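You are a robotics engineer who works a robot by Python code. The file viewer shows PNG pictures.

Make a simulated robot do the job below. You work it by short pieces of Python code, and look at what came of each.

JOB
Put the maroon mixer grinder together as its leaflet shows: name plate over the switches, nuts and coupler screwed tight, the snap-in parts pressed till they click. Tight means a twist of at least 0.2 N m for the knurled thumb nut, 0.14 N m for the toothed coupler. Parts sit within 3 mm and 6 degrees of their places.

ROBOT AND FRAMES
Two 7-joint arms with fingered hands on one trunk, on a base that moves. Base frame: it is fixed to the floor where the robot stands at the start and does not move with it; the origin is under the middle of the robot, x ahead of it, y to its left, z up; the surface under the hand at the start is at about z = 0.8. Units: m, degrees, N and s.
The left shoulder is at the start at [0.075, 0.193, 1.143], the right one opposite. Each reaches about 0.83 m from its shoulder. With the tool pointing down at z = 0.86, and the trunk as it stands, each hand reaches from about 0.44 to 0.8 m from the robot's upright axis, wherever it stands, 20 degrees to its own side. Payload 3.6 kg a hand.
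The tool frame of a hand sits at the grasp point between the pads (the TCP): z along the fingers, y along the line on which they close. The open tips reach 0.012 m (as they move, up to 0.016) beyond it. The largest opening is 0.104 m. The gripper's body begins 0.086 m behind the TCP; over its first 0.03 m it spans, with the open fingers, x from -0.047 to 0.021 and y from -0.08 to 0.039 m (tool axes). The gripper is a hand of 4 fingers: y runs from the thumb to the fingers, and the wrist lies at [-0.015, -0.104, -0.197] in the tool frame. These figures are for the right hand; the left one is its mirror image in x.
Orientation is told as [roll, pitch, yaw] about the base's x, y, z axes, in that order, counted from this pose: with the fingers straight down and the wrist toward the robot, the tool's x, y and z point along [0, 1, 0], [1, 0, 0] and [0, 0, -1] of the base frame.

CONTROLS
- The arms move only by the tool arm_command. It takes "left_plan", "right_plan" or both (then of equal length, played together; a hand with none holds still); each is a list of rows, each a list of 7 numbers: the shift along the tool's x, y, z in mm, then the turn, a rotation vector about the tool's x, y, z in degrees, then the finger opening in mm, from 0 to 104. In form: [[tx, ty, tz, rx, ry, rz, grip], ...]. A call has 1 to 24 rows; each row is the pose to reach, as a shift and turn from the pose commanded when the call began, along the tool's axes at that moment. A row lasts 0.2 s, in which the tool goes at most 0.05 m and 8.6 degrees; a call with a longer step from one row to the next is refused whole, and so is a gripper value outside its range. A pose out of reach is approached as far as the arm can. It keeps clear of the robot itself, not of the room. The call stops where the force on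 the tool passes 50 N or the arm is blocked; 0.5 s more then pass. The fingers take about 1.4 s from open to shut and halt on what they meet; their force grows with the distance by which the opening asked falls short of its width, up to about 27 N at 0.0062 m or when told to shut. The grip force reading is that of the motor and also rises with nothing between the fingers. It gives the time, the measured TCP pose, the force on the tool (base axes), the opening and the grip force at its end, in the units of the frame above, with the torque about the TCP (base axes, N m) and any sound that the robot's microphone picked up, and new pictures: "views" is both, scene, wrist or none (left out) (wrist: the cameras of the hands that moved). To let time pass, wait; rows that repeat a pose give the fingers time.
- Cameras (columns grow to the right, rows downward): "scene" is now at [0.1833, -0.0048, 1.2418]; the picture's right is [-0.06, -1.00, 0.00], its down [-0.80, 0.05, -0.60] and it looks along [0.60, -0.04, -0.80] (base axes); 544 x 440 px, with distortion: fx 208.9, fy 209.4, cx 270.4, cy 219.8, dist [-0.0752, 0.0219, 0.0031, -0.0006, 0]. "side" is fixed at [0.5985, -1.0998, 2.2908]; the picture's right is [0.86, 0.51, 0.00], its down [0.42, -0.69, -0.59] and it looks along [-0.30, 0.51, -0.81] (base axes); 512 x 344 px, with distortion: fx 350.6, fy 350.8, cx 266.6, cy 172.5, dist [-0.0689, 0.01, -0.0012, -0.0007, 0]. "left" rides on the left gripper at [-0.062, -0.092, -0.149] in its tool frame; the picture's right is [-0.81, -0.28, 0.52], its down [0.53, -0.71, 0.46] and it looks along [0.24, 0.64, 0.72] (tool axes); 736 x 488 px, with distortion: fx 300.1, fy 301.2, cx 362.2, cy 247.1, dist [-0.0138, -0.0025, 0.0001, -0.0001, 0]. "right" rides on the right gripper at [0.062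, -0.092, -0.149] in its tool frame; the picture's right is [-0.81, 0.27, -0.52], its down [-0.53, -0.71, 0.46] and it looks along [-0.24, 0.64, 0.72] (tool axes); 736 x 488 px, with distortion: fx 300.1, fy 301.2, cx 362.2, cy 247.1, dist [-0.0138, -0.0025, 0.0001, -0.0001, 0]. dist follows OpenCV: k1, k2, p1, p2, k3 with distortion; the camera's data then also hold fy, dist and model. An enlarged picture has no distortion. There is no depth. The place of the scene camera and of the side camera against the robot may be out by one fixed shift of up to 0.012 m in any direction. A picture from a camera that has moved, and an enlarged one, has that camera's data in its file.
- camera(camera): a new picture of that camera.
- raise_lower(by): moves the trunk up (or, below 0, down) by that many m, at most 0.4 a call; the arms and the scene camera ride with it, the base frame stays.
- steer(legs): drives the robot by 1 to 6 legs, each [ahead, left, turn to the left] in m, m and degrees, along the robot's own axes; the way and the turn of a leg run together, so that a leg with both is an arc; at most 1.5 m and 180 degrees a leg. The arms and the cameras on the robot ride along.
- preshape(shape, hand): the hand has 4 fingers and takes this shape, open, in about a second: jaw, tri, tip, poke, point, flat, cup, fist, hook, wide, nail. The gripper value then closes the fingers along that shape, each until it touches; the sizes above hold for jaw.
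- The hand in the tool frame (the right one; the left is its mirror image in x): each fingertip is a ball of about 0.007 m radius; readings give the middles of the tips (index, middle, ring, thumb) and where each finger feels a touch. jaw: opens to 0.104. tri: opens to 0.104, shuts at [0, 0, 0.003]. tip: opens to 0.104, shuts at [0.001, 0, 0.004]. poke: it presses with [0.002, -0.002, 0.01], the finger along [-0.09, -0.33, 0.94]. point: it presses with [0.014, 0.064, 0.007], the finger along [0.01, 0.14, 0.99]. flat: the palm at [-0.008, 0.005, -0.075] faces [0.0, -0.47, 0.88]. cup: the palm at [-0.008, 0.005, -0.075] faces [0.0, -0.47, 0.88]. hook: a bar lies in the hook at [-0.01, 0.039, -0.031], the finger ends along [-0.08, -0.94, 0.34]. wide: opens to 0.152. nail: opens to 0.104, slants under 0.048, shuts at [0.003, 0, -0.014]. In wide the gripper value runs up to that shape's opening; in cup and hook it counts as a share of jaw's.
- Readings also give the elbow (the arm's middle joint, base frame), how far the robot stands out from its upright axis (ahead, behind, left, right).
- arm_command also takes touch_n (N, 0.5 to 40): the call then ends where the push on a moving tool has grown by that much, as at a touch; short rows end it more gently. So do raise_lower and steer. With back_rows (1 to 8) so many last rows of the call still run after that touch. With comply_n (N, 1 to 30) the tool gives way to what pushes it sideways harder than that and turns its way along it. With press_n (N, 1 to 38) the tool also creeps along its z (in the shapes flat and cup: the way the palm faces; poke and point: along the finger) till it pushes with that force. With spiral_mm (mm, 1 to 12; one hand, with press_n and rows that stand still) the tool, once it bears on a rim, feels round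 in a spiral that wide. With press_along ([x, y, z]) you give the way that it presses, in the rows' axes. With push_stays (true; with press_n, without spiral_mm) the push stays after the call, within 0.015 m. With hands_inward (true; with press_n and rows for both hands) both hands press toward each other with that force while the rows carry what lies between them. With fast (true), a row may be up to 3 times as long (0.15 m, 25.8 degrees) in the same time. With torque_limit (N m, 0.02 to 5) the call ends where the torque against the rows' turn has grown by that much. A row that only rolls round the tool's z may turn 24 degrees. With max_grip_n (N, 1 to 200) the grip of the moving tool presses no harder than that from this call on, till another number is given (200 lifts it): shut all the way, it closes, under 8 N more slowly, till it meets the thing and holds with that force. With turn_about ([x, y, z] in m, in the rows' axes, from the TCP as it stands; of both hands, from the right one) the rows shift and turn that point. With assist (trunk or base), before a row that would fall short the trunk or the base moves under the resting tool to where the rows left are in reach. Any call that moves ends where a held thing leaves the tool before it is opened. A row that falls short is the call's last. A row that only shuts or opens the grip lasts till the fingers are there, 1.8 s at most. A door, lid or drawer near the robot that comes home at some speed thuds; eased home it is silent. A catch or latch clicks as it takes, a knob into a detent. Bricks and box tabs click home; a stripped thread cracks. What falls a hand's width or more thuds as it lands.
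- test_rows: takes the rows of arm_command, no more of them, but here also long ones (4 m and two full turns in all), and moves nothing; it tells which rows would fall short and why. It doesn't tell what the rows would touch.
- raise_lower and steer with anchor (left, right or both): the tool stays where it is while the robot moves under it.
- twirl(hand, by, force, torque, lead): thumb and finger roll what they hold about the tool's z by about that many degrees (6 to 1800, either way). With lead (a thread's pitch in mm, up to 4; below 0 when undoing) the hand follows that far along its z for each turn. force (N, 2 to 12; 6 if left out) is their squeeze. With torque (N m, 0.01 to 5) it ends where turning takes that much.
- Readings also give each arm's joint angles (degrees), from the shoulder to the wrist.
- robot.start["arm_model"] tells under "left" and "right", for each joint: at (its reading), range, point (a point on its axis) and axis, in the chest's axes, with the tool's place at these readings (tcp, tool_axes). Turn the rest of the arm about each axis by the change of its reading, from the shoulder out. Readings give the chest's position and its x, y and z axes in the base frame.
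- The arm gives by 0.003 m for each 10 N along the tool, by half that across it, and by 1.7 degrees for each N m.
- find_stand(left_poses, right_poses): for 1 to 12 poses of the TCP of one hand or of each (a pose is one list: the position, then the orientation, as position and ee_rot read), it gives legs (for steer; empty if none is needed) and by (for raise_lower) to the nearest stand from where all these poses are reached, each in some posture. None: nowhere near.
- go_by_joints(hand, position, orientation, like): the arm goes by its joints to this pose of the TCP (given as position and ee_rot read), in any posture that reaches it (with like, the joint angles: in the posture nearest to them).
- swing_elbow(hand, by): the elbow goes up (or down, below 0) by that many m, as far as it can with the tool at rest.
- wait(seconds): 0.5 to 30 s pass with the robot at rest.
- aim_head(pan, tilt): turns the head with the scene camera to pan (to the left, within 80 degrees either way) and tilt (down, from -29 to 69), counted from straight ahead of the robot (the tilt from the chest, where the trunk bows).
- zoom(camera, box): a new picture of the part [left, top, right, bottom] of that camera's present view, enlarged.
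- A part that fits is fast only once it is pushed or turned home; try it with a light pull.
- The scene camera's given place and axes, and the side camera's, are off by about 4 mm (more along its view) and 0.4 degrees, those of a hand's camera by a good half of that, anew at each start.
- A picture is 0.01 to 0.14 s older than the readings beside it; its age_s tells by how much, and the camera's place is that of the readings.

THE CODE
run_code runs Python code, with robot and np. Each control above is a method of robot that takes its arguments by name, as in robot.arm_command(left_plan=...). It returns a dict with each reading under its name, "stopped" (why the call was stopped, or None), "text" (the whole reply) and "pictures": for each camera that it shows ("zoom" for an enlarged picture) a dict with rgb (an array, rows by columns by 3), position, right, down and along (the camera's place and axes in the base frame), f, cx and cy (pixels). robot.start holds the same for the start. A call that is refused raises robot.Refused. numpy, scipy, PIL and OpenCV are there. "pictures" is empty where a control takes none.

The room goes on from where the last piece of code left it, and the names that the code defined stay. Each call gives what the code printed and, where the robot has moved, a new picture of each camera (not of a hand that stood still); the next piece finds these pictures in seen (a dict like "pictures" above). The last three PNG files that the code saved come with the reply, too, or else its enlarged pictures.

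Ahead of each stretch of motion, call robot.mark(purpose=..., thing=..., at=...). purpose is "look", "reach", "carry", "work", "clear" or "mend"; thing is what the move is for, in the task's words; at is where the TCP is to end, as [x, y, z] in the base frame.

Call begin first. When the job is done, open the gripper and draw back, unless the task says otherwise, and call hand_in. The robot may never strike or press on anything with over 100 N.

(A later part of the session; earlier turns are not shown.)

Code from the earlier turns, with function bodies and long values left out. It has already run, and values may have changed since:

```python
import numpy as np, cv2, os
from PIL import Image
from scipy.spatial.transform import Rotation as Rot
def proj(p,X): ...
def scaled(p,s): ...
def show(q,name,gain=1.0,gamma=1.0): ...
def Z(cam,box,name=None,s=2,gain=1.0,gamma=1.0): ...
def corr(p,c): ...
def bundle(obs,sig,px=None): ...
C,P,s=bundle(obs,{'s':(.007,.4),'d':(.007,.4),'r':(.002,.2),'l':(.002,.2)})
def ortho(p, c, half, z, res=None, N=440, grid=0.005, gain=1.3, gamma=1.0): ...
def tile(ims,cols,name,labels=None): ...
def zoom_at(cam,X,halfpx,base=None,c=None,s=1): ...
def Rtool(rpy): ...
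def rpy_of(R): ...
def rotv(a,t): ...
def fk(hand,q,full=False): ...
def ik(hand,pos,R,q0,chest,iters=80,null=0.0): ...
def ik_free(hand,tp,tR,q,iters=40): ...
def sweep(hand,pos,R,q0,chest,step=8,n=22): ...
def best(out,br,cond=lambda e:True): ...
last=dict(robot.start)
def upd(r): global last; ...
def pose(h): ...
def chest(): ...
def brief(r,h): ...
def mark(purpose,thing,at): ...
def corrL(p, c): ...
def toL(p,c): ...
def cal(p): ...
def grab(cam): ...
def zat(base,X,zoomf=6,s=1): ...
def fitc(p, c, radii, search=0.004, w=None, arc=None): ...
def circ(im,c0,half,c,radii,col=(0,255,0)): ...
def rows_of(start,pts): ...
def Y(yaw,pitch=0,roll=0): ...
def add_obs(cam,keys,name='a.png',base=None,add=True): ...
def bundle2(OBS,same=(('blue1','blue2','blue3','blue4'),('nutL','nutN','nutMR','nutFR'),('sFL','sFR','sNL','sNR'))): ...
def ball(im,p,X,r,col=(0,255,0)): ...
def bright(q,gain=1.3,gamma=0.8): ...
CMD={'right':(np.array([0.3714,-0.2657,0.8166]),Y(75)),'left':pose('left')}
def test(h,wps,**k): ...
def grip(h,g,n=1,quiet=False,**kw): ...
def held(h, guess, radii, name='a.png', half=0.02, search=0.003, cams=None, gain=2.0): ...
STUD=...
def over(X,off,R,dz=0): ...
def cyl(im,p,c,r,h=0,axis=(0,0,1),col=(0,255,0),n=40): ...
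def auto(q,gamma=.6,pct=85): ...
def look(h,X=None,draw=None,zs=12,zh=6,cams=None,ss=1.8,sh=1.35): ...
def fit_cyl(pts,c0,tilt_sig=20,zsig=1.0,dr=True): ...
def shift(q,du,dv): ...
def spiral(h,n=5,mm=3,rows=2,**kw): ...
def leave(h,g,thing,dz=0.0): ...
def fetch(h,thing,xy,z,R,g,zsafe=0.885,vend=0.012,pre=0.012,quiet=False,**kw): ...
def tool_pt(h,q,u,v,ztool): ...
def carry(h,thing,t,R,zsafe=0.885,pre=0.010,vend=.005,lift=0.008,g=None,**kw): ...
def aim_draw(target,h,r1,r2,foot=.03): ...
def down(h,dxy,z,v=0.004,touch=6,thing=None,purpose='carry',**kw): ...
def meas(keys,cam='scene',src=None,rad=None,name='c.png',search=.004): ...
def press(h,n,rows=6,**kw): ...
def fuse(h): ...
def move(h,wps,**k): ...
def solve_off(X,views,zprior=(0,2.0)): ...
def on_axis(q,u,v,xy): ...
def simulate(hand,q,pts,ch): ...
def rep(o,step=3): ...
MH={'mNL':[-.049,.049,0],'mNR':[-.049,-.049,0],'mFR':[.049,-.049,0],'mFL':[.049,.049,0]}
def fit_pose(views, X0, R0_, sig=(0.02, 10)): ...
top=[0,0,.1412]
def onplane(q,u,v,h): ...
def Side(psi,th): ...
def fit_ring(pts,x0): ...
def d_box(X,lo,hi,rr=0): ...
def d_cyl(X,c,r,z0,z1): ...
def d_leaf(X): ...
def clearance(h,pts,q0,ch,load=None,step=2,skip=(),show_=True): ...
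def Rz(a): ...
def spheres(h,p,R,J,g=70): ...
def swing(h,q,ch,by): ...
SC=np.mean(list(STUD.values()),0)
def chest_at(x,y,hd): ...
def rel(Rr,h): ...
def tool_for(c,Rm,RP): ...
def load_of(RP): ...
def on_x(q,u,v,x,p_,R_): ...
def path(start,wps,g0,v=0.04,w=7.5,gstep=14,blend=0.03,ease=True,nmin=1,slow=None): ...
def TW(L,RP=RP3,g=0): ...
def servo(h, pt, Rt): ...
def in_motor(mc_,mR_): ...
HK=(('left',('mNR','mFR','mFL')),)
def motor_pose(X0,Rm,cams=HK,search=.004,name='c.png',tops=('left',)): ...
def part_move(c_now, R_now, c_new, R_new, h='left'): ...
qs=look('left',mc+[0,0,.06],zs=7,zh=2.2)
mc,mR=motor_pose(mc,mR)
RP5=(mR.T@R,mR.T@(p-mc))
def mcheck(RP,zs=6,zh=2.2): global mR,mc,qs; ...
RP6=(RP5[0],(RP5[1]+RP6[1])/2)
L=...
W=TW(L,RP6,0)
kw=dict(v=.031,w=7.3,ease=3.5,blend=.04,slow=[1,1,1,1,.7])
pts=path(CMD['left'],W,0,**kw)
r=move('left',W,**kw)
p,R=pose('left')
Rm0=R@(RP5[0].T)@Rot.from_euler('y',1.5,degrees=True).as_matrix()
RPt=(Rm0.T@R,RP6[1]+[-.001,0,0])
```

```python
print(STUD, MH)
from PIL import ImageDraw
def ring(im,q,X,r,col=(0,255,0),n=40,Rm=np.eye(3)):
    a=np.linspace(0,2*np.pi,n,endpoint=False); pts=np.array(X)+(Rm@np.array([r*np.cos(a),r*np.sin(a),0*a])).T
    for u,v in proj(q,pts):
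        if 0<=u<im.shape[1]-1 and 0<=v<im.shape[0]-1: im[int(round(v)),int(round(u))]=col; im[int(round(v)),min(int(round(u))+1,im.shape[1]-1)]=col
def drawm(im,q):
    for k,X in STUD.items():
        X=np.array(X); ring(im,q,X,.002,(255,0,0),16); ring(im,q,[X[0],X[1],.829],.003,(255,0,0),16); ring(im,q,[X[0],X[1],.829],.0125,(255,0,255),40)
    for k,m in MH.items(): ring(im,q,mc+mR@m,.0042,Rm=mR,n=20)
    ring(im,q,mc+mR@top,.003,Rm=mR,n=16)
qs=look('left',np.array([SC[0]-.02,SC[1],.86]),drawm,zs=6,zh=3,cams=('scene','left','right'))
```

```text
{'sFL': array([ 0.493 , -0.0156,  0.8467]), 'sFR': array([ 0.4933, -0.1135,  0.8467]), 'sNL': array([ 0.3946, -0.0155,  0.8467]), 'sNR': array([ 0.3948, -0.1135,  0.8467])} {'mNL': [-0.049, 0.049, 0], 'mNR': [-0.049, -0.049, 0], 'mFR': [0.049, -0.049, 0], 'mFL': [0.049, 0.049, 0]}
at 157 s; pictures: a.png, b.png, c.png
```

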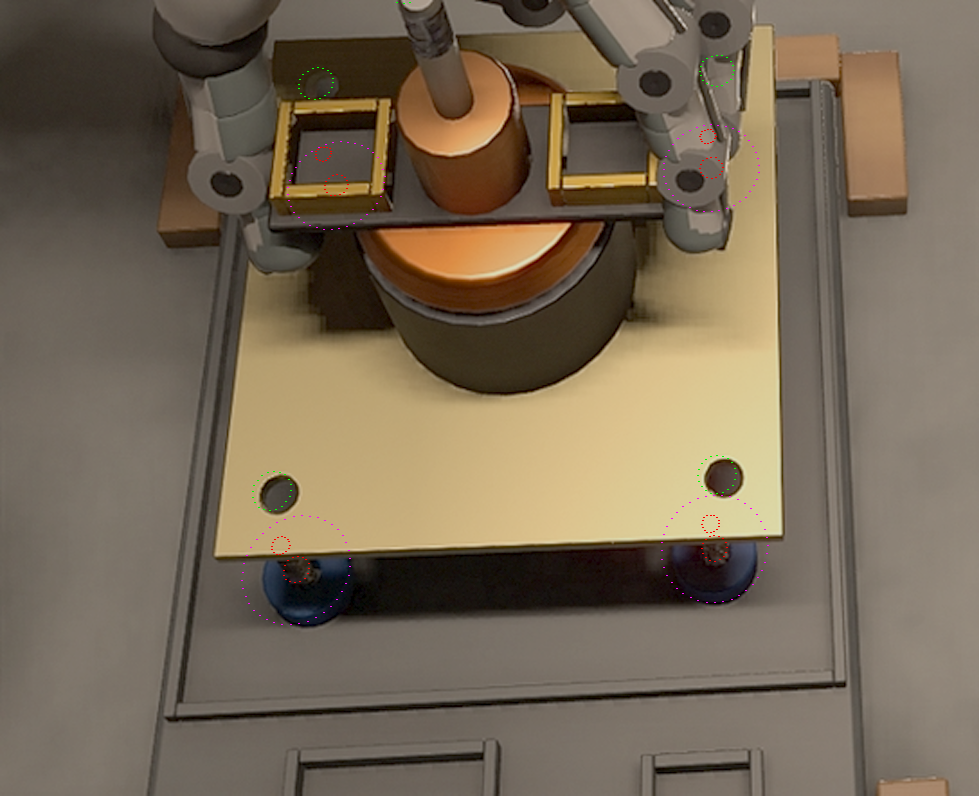

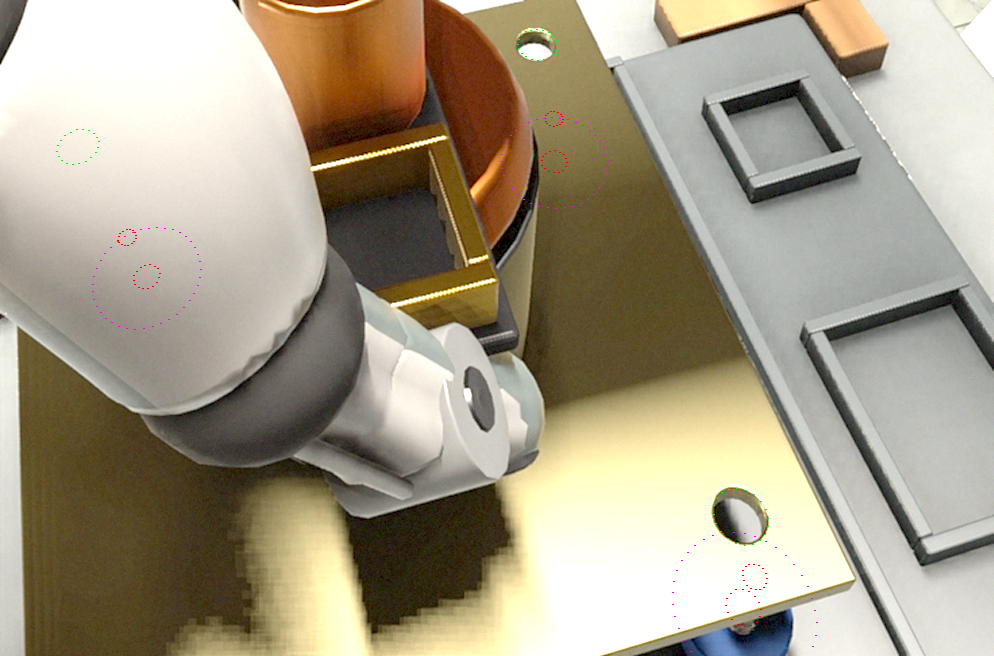

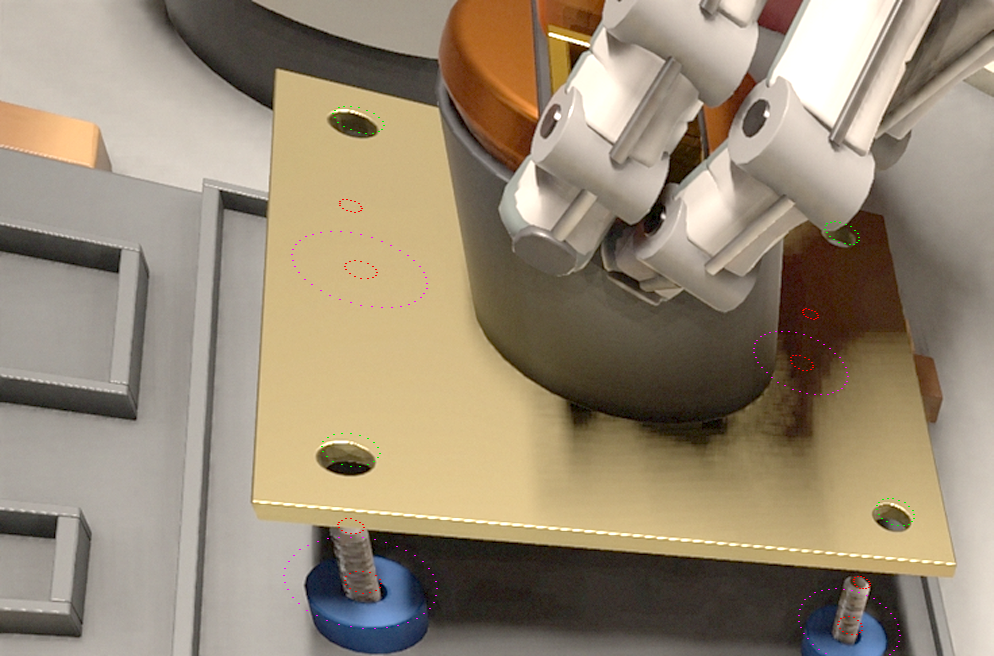

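```python
CS=(('scene',('mFR','mFL','mNR')),('right',('mFR','mFL','mNR','mNL')))
m2,R2=motor_pose(mc,mR,cams=CS,search=.003,name='a.png',tops=('scene',))
ims=[]
for cam,ks in (('right',('sFR','sNR')),('scene',('sNL','sNR'))):
    b=grab(cam)
    for k in ks:
        X=STUD[k].copy(); X[2]=.832; q=cal(scaled(zat(b,X,14),.6)); im=auto(q)
        ring(im,q,STUD[k],.002,(255,0,0),16)
        for z in (.829,.836,.843): ring(im,q,[X[0],X[1],z],.003,(0,255,0),16)
        ims.append(cv2.resize(im,(400,330)))
Image.fromarray(np.hstack(ims)).save('b.png')
```

```text
motor [ 0.4462 -0.0694  0.874 ] rpy [ -0.26   3.58 179.48] err 0.21 | in tool [32.3  0.7 42.9] [  5.  -11.3   1. ]
at 157 s; pictures: a.png, b.png
```

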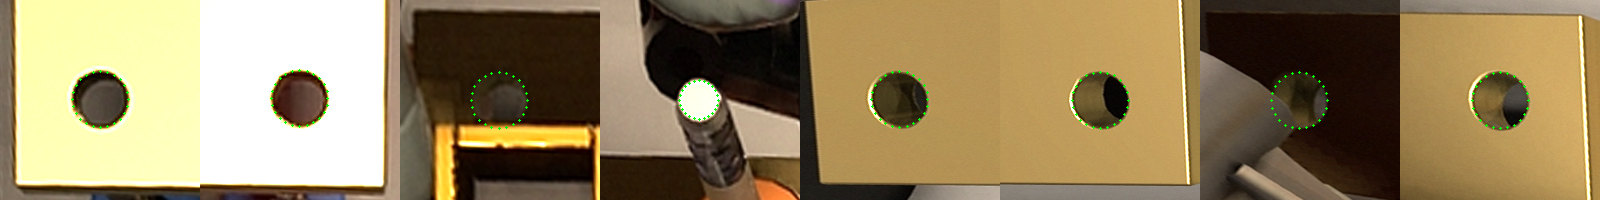

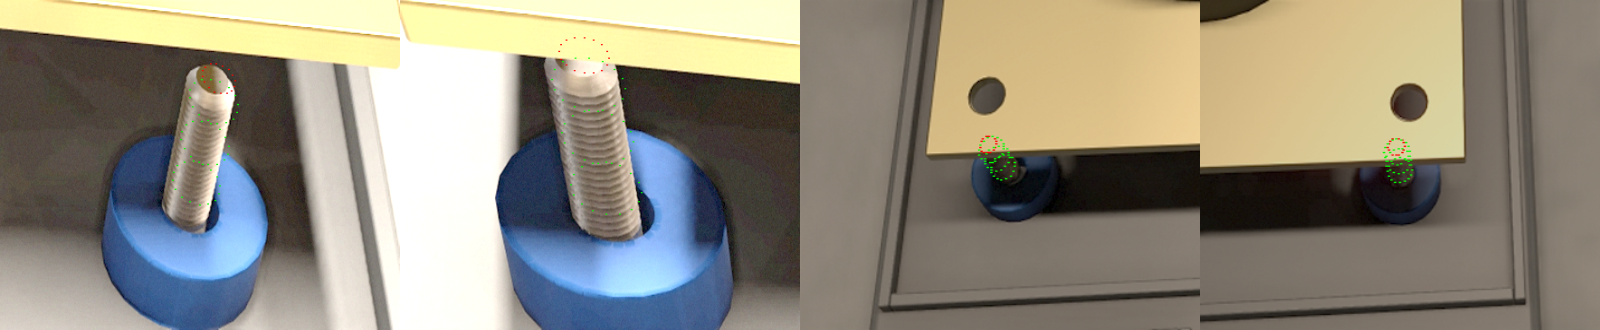

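```python
tgt=np.array([SC[0],SC[1],.8565]); D=Rz(180.1-179.48)
pt,Rt=part_move(m2,R2,tgt,D@R2)
mark('carry','motor',pt)
r=move('left',[(pt,Rt,0)],v=.007,ease=2,hold=1)
m2,R2=motor_pose(tgt,D@R2,cams=CS,search=.003,name='a.png',tops=('scene',))
print('off',np.round((m2-tgt)*1000,1))
mc,mR=m2,R2
qs=look('left',np.array([SC[0]-.02,SC[1],.85]),drawm,zs=6,zh=3,cams=('left','right','scene'))
```

```text
t=158.6 stop=None pos=[0.4369, -0.0591, 0.9081] rot=[-27.4, -4.9, -88.2] F=[-0.3, 0.4, -12.6] T=[0.03, 0.08, -0.02] w=0.073 g=27.1
   q=[45.2, 27.8, -32.7, 95.4, 86.9, -95.2, -39.0] elbow=[0.2855, 0.197, 1.0195]
   > left_touch: [[-0.0077, 0.0451, 0.0003], [0.008, 0.0451, -0.0079], -, [-0.0019, -0.038, -0.0113]]
   > left joints allow a turn about the tool's z of: [130.0, -220.0]
   meas-cmd [ 0.9 -0.2  0.4]
motor [ 0.4453 -0.0637  0.8556] rpy [  -0.54    3.37 -179.58] err 2.31 | in tool [31.6  0.4 43. ] [  5.5 -10.7   0.6]
off [ 1.4  0.8 -0.9]
at 159 s; pictures: scene, left, side, a.png, b.png, c.png
```

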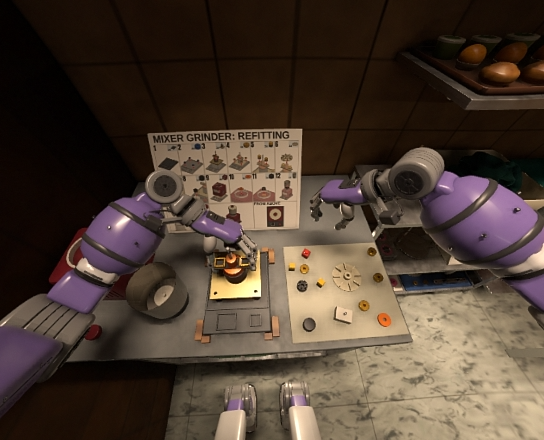

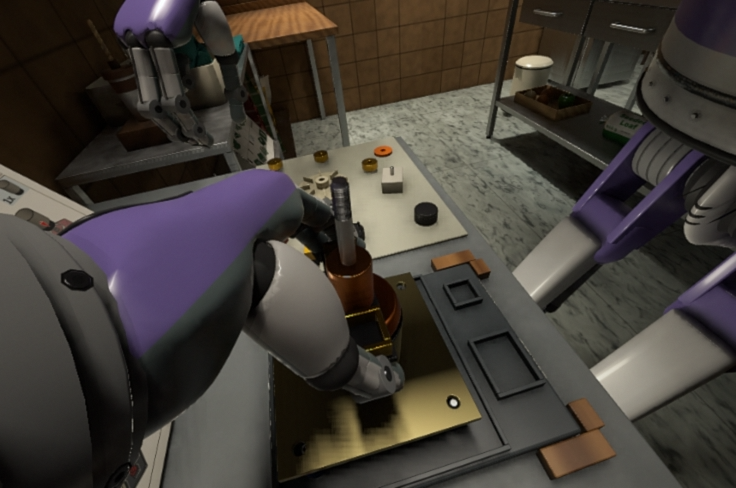

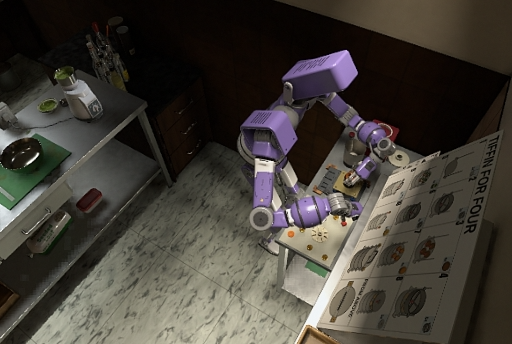

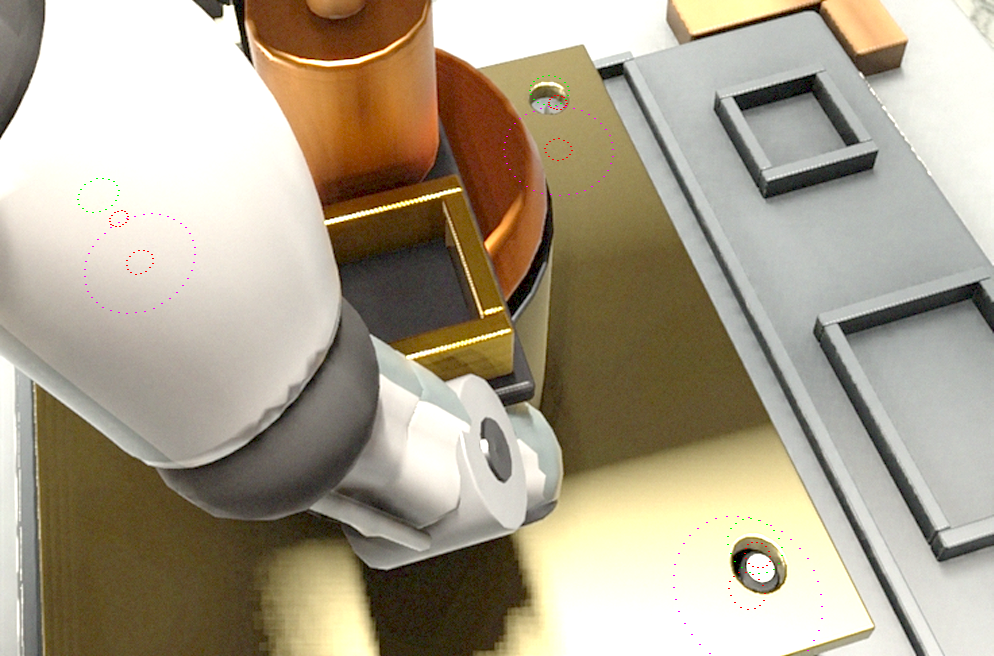

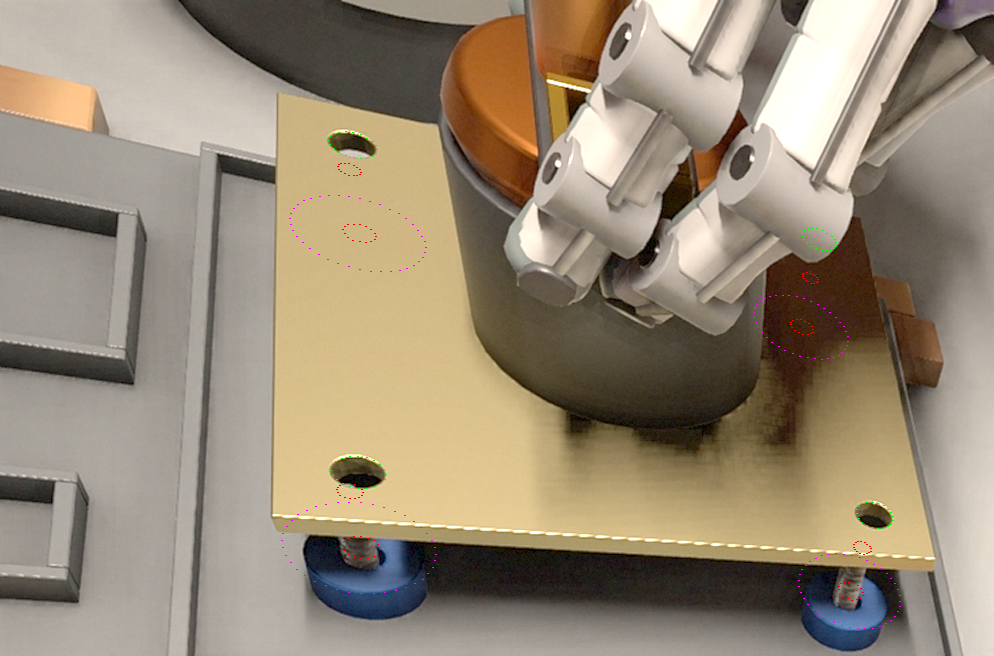

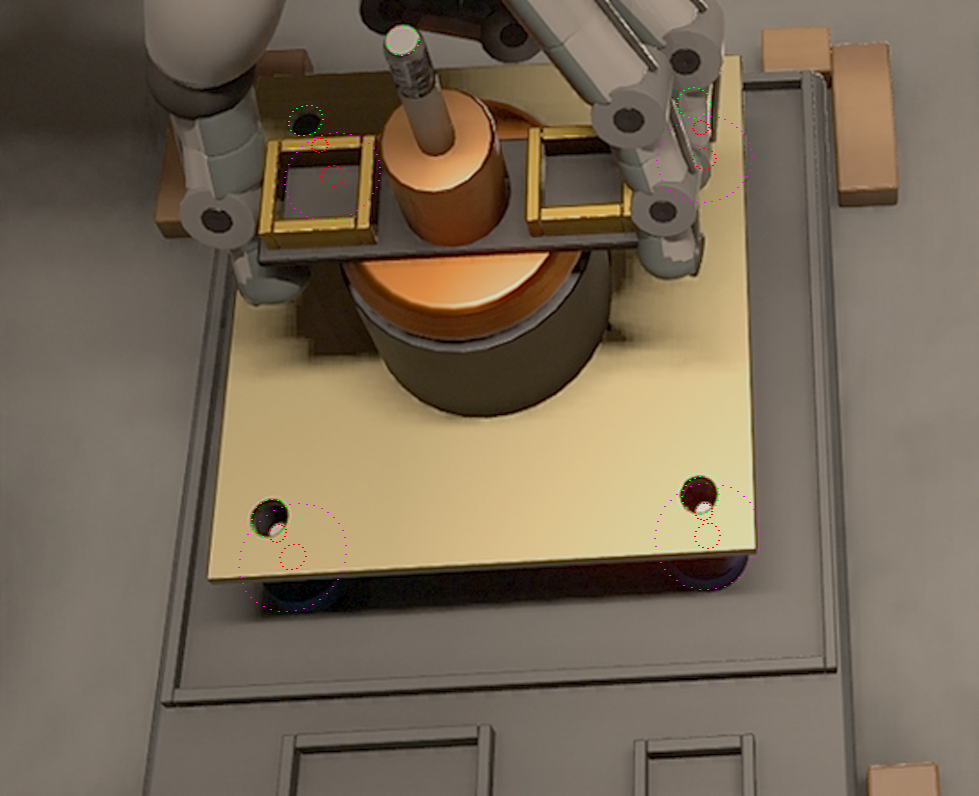

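```python
CS=(('scene',('mFR','mFL','mNR')),('right',('mFR','mFL','mNL')))
m2,R2=motor_pose(m2,R2,cams=CS,search=.002,name='a.png',tops=('scene',))
for k,s in (('mFR','sNL'),('mFL','sNR'),('mNR','sFL'),('mNL','sFR')):
    print(s,np.round((m2+R2@(np.array(MH[k])-[0,0,.004])-STUD[s])*1000,1))
```

```text
motor [ 0.4452 -0.0636  0.8549] rpy [  -0.39    2.91 -179.5 ] err 1.49 | in tool [31.8  0.2 43.7] [  5.3 -10.3   0.6]
sNL [1.4 0.5 2. ]
sNR [2.1 0.5 1.4]
sFL [0.9 1.5 7. ]
sFR [1.5 1.4 6.3]
at 159 s; pictures: a.png
```

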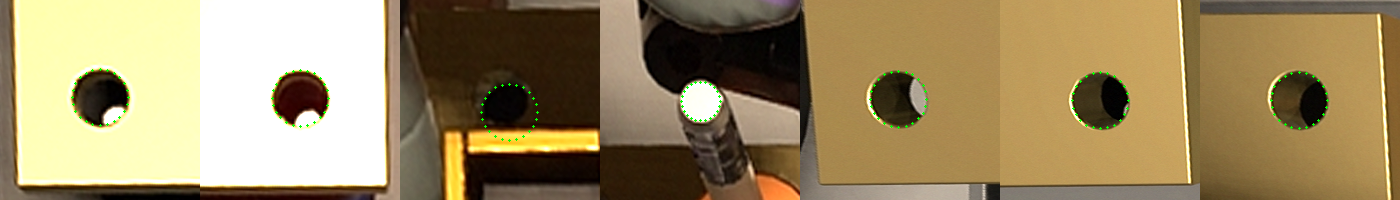

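```python
CS=(('scene',('mFR','mFL')),('right',('mFR','mFL','mNL')))
m2,R2=motor_pose(m2,R2,cams=CS,search=.002,name=None,tops=('scene',))
offs=np.array([(m2+R2@(np.array(MH[k])-[0,0,.004])-STUD[s]) for k,s in (('mFR','sNL'),('mFL','sNR'),('mNR','sFL'),('mNL','sFR'))]); print(np.round(offs*1000,1))
d=-offs[:,:2].mean(0); yaw=Rot.from_matrix(R2).as_euler('xyz',degrees=True)[2]%360
assert np.hypot(*d)<.003 and abs(yaw-180)<1
c,Rc=CMD['left']; D=Rz(180.1-yaw)
c1=c+[d[0],d[1],-.0005]; dz=m2[2]-.8315
mark('carry','motor',c1-[0,0,dz])
r=move('left',[(c1,D@Rc,0),(c1-[0,0,dz],D@Rc,0)],v=.004,blend=.0005,ease=1.5,slow=[.3,1],touch_n=7)
print(r['text'][:300])
mc,mR=m2-[0,0,c[2]-pose('left')[0][2]],R2
qs=look('left',np.array([SC[0]-.02,SC[1],.84]),None,zs=6,zh=3,cams=('left','right','scene'))
```

```text
motor [ 0.4453 -0.0636  0.8554] rpy [  -0.55    3.28 -179.56] err 0.26 | in tool [31.7  0.2 43.2] [  5.5 -10.7   0.6]
[[1.6 0.6 2.4]
 [2.2 0.6 1.4]
 [1.1 1.4 8. ]
 [1.6 1.3 7. ]]
t=161.0 stop=None pos=[0.436, -0.0613, 0.8855] rot=[-27.6, -4.7, -88.1] F=[0.4, 1.4, -9.6] T=[-0.02, 0.13, 0.05] w=0.0725 g=27.0
   q=[43.9, 27.2, -33.6, 92.8, 85.5, -93.6, -42.0] elbow=[0.2809, 0.1971, 1.0172]
   > left_touch: [[-0.0081, 0.0454, -0.0008], [0.008, 0.0463, -0.0081], -, [-0.0003, -0.0384, -0.0119]]
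   > left joints allow a turn about the tool's z of: [130.0, -200.0]
   meas-cmd [ 1.6 -1.4  2.1]
time_s: 161.0
left_position: [0.436, -0.0613, 0.8855]
left_ee_rot: [-27.6, -4.7, -88.1]
left_wrist_force: [0.4, 1.4, -9.6]
left_ft_torque: [-0.02, 0.13, 0.05]
left_width: 0.0725
left_grip_force: 27.0
left_shape: tri
left_fingertips: [[-0.007, 0.0477, 0.0042], [0.0107, 0.0402, 0.0037], [0.0255, -0.00
at 161 s; pictures: scene, left, side, a.png, b.png, c.png
```

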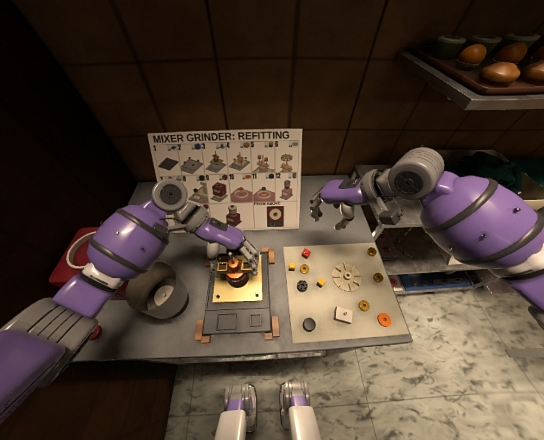

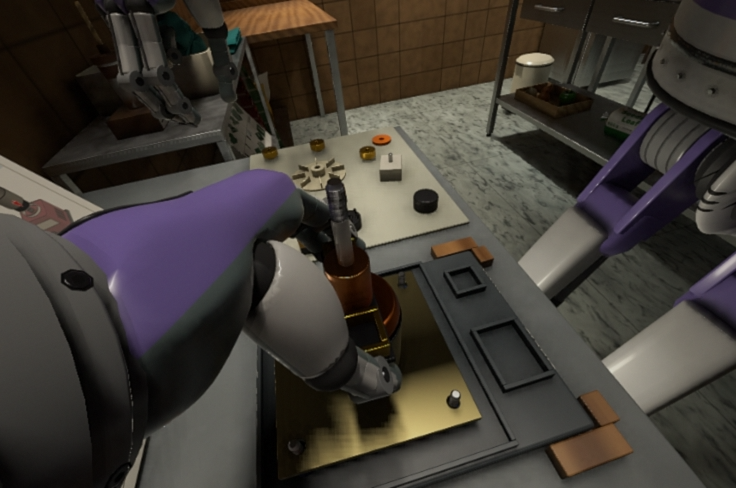

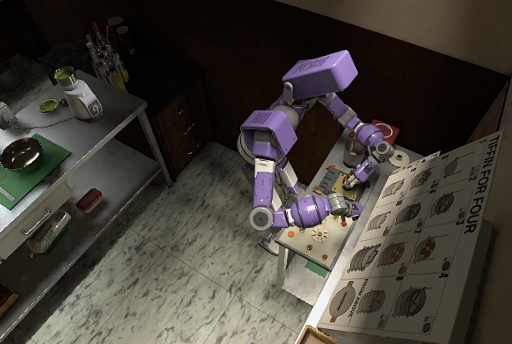

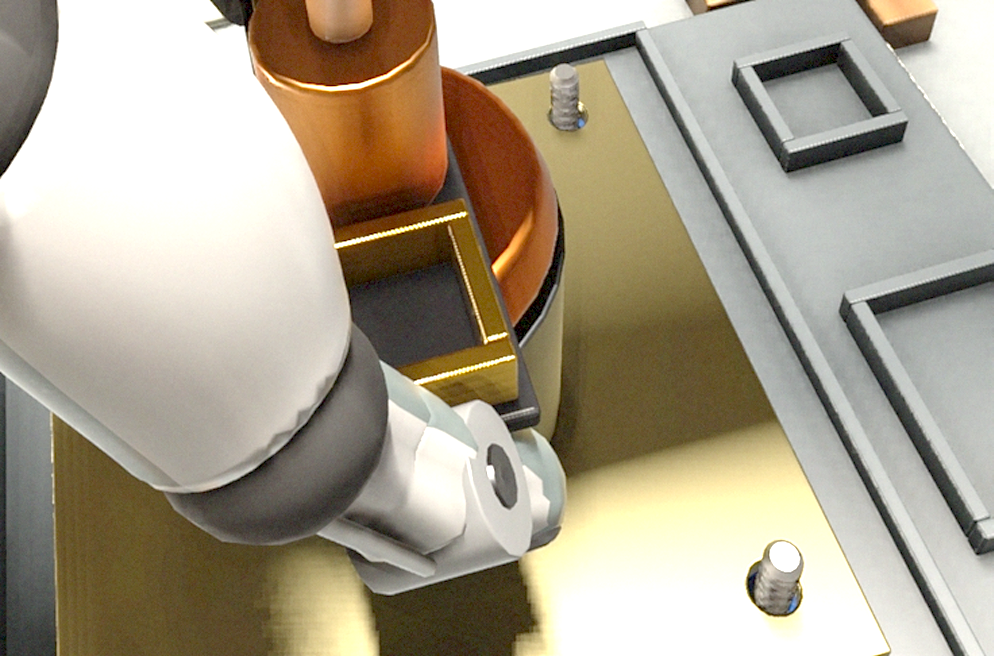

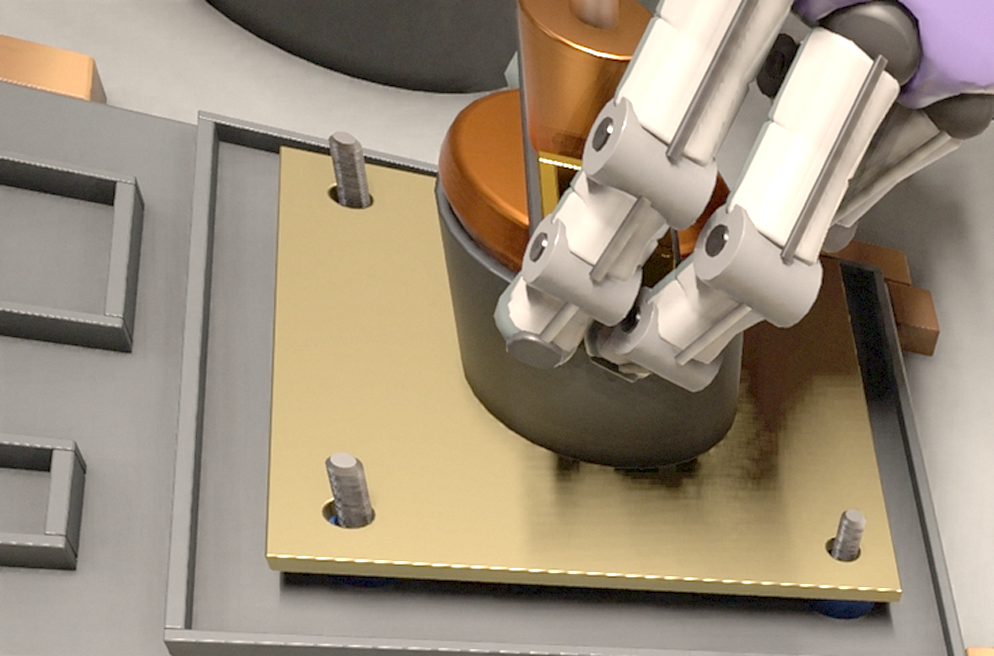

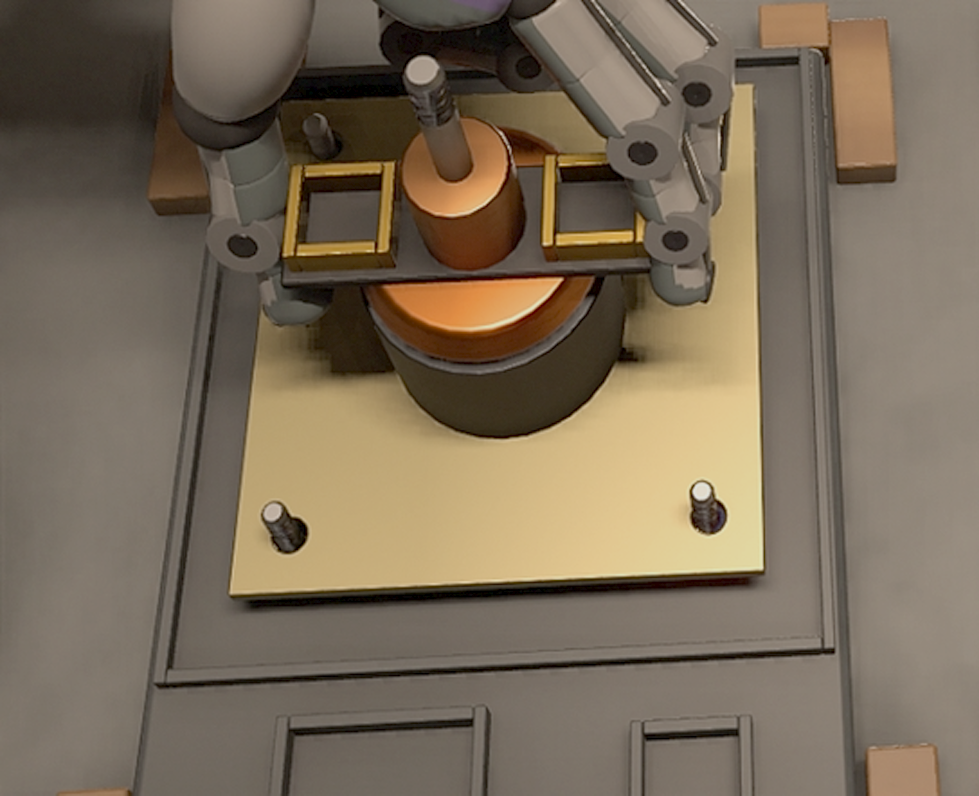

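```python
c,Rc=CMD['left']
mark('carry','motor',c+[0,0,-.006])
r=move('left',[(c+[0,0,-.006],Rc,0)],v=.003,ease=False,touch_n=9)
m2,R2=motor_pose(np.array([SC[0],SC[1]-.001,.831]),Rz(180)@Rot.from_euler('y',1,degrees=True).as_matrix(),cams=(('scene',()),('right',())),tops=('scene','right','left'),name=None) if False else (None,None)
qs=look('left',np.array([SC[0]-.02,SC[1],.84]),None,zs=6,zh=3,cams=('right',))
```

```text
t=161.9 stop=None pos=[0.437, -0.0605, 0.8811] rot=[-27.6, -5.2, -88.1] F=[3.5, 1.3, -2.3] T=[-0.16, 0.12, 0.05] w=0.0709 g=26.7
   q=[43.7, 27.1, -33.6, 92.1, 85.5, -93.2, -42.9] elbow=[0.2819, 0.1958, 1.0149]
   > left_touch: [[-0.0079, 0.0449, -0.0018], [0.0079, 0.0466, -0.0095], -, [0.0001, -0.0375, -0.0126]]
   > left joints allow a turn about the tool's z of: [130.0, -200.0]
   meas-cmd [ 2.6 -0.6  3.7]
at 162 s; pictures: scene, left, side, a.png
```

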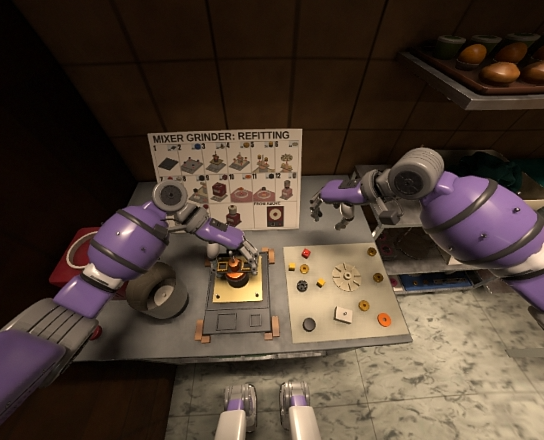

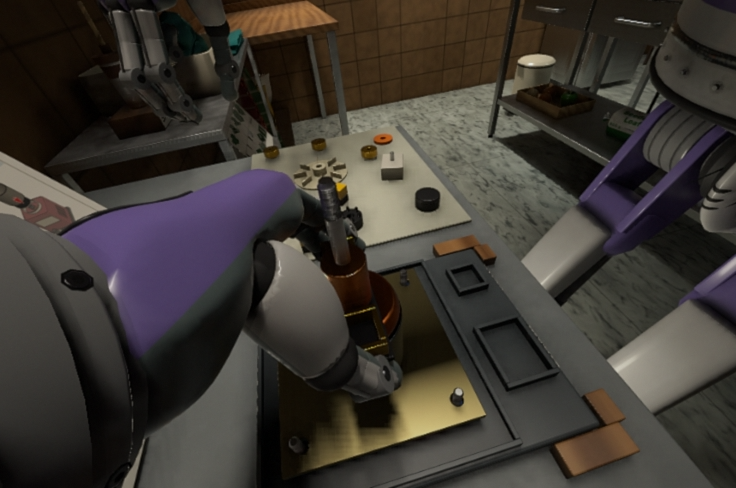

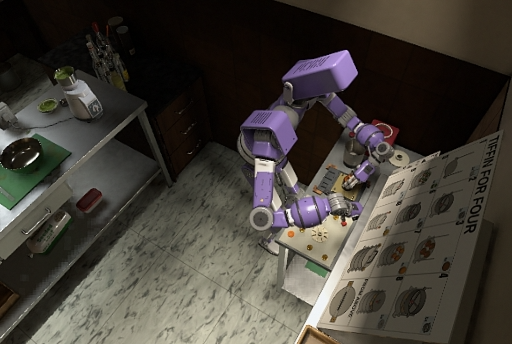

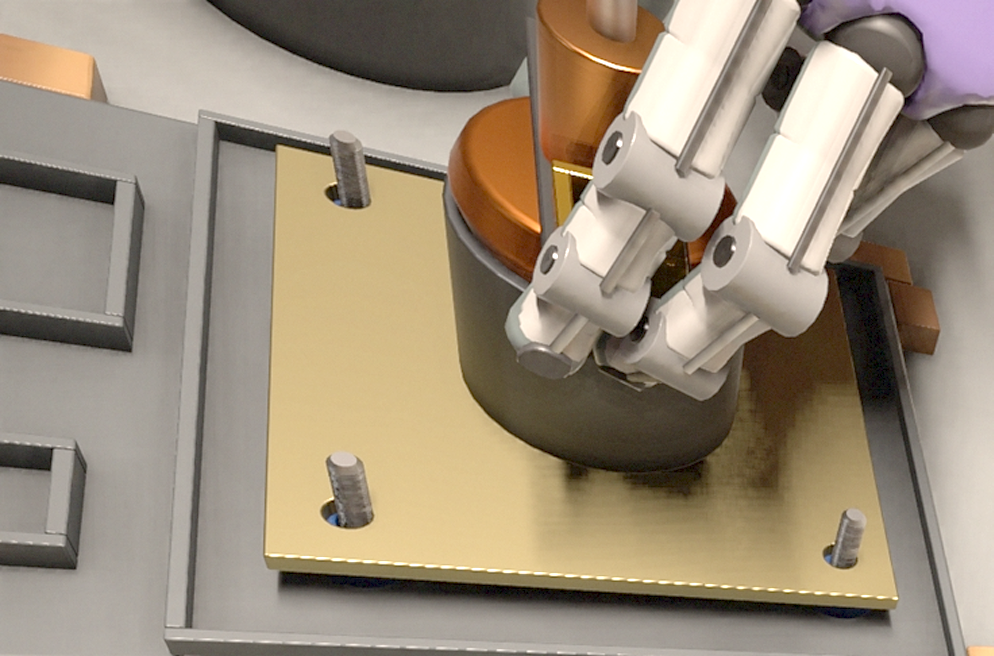

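```python
MC=np.array([SC[0]-.001,SC[1]-.0005,.831])
def dcyl(X,c,r,z0,z1):
    a=np.hypot(X[0]-c[0],X[1]-c[1])-r; b=max(z0-X[2],X[2]-z1)
    return np.hypot(max(a,0),max(b,0))+min(max(a,b),0)
def dbox(X,c,h):
    d=np.abs(np.array(X)-c)-h; return np.linalg.norm(np.maximum(d,0))+min(d.max(),0)
def dmotor(X):
    z=MC[2]
    return min(dcyl(X,MC,.0275,z,z+.058),dbox(X,MC+[0,0,.0685],np.array([.0123,.041,.0065])),dcyl(X,MC,.011,z,z+.0956),dcyl(X,MC,.004,z,z+.141))
def handS(h,p,R,g=30):
    m=1 if h=='right' else -1; a=g/2000+.007
    T_=[('flange',(-.015,-.075,-.15),.04),('wrist',(-.015,-.104,-.197),.043),('cam',(.065,-.101,-.159),.018),('palm',(-.03,-.03,-.11),.02),('palm',(.002,-.03,-.11),.02),('palm2',(-.03,-.005,-.09),.017),('palm2',(.005,-.005,-.09),.017),('mcp',(-.033,.02,-.072),.013),('mcp',(.008,.025,-.072),.013),
        ('pip',(.006,.024+a*.62,-.034),.009),('dip',(.002,a+.010,-.012),.008),('midf',(-.012,.028,-.04),.01),('ringf',(-.03,.028,-.04),.01),('ringt',(-.027,.003,-.04),.009),('ringt',(-.025,-.007,-.056),.008),('thenar',(0,-.036-a*.22,-.049),.013),('thenar',(0,-.04,-.075),.016),('tk',(0,-a-.011,-.016),.009),('tip',(0,-a,.003),.007),('tip',(0,a,.004),.007)]
    return [(n,p+R@np.array([m*c[0],c[1],c[2]]),r) for n,c,r in T_]
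def hclear(h,p,R,g=30,fn=None):
    fn=fn or dmotor
    return min((fn(X)-r,n) for n,X,r in handS(h,np.array(p),R,g))
for k in STUD:
    print(k,[(a,int(hclear('right',[*STUD[k][:2],.845],Y(a),34)[0]*1000)) for a in range(-60,181,15)])
q0=np.array(last['right_joint angles'])
for st in ((-.05,-.12),(-.11,-.12),(-.11,-.05)):
    ch=chest_at(st[0],st[1],0); print(st,np.round(ch[0],3))
    for k,X in list(STUD.items())+[(k,P[k]) for k in('nutL','nutN','nutMR','nutFR')]:
        row=[]
        for a in range(-45,166,15):
            b=best(sweep('right',[X[0],X[1],.83],Y(a),q0,ch,n=10),-1,lambda e:e[2]>.95)
            row.append('%d:%s'%(a,'--' if b is None else int(b[0])))
        print('  ',k,' '.join(row))
```

```text
sFL [(-60, 1), (-45, 6), (-30, 9), (-15, 6), (0, -4), (15, -14), (30, -16), (45, -13), (60, -5), (75, 0), (90, 10), (105, 21), (120, 20), (135, 14), (150, 8), (165, 4), (180, 3)]
sFR [(-60, -16), (-45, -14), (-30, -10), (-15, -14), (0, -5), (15, 5), (30, 15), (45, 23), (60, 26), (75, 18), (90, 8), (105, 0), (120, -5), (135, -5), (150, 0), (165, -4), (180, -8)]
sNL [(-60, -6), (-45, -5), (-30, 0), (-15, -5), (0, -9), (15, -6), (30, -2), (45, -2), (60, 1), (75, 3), (90, 2), (105, -9), (120, -16), (135, -13), (150, -12), (165, -14), (180, -4)]
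sNR [(-60, 18), (-45, 12), (-30, 6), (-15, 2), (0, 2), (15, -1), (30, -6), (45, -6), (60, -2), (75, -5), (90, -10), (105, -7), (120, 0), (135, 4), (150, 7), (165, 5), (180, -5)]
(-0.05, -0.12) [-0.025 -0.118  1.267]
   sFL -45:0 -30:10 -15:17 0:22 15:27 30:30 45:31 60:30 75:26 90:18 105:-- 120:-- 135:-- 150:-- 165:--
   sFR -45:24 -30:30 -15:35 0:40 15:43 30:46 45:46 60:45 75:42 90:36 105:24 120:-- 135:-- 150:-- 165:--
   sNL -45:12 -30:17 -15:23 0:28 15:33 30:37 45:39 60:40 75:39 90:36 105:32 120:26 135:18 150:-- 165:--
   sNR -45:13 -30:21 -15:30 0:38 15:39 30:39 45:42 60:46 75:52 90:52 105:47 120:42 135:36 150:29 165:22
   nutL -45:27 -30:37 -15:45 0:45 15:46 30:50 45:55 60:62 75:62 90:55 105:46 120:37 135:15 150:-- 165:--
   nutN -45:26 -30:24 -15:24 0:25 15:28 30:33 45:38 60:44 75:51 90:54 105:47 120:42 135:37 150:33 165:28
   nutMR -45:42 -30:41 -15:41 0:44 15:48 30:54 45:61 60:60 75:52 90:43 105:35 120:28 135:12 150:-- 165:--
   nutFR -45:49 -30:58 -15:61 0:64 15:69 30:64 45:54 60:39 75:-- 90:-- 105:-- 120:-- 135:-- 150:-- 165:--
(-0.11, -0.12) [-0.085 -0.118  1.267]
   sFL -45:-- -30:-- -15:5 0:13 15:18 30:20 45:20 60:10 75:-- 90:-- 105:-- 120:-- 135:-- 150:-- 165:--
   sFR -45:13 -30:22 -15:28 0:33 15:36 30:38 45:37 60:34 75:16 90:-- 105:-- 120:-- 135:-- 150:-- 165:--
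   sNL -45:7 -30:14 -15:20 0:25 15:30 30:33 45:35 60:35 75:33 90:28 105:20 120:-- 135:-- 150:-- 165:--
   sNR -45:23 -30:30 -15:37 0:43 15:47 30:49 45:50 60:50 75:48 90:44 105:38 120:29 135:-- 150:-- 165:--
   nutL -45:37 -30:43 -15:51 0:56 15:58 30:59 45:59 60:56 75:47 90:28 105:-- 120:-- 135:-- 150:-- 165:--
   nutN -45:33 -30:36 -15:35 0:37 15:40 30:45 45:51 60:58 75:59 90:50 105:43 120:36 135:30 150:25 165:17
   nutMR -45:48 -30:55 -15:55 0:57 15:62 30:69 45:62 60:51 75:35 90:-- 105:-- 120:-- 135:-- 150:-- 165:--
   nutFR -45:54 -30:61 -15:61 0:58 15:51 30:38 45:-- 60:-- 75:-- 90:-- 105:-- 120:-- 135:-- 150:-- 165:--
(-0.11, -0.05) [-0.085 -0.048  1.267]
   sFL -45:2 -30:16 -15:23 0:28 15:32 30:33 45:33 60:29 75:-- 90:-- 105:-- 120:-- 135:-- 150:-- 165:--
   sFR -45:28 -30:35 -15:40 0:44 15:47 30:48 45:47 60:43 75:27 90:-- 105:-- 120:-- 135:-- 150:-- 165:--
   sNL -45:21 -30:27 -15:33 0:38 15:42 30:45 45:46 60:46 75:44 90:40 105:34 120:24 135:-- 150:-- 165:--
   sNR -45:23 -30:32 -15:39 0:46 15:46 30:48 45:53 60:59 75:57 90:53 105:47 120:40 135:25 150:-- 165:--
   nutL -45:40 -30:48 -15:55 0:60 15:63 30:66 45:65 60:55 75:41 90:-- 105:-- 120:-- 135:-- 150:-- 165:--
   nutN -45:40 -30:39 -15:39 0:42 15:46 30:52 45:60 60:61 75:52 90:44 105:36 120:29 135:24 150:14 165:4
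   nutMR -45:55 -30:61 -15:62 0:66 15:68 30:59 45:47 60:27 75:-- 90:-- 105:-- 120:-- 135:-- 150:-- 165:--
   nutFR -45:51 -30:53 -15:51 0:45 15:33 30:-- 45:-- 60:-- 75:-- 90:-- 105:-- 120:-- 135:-- 150:-- 165:--
at 162 s; pictures: none, as the robot has not moved
```

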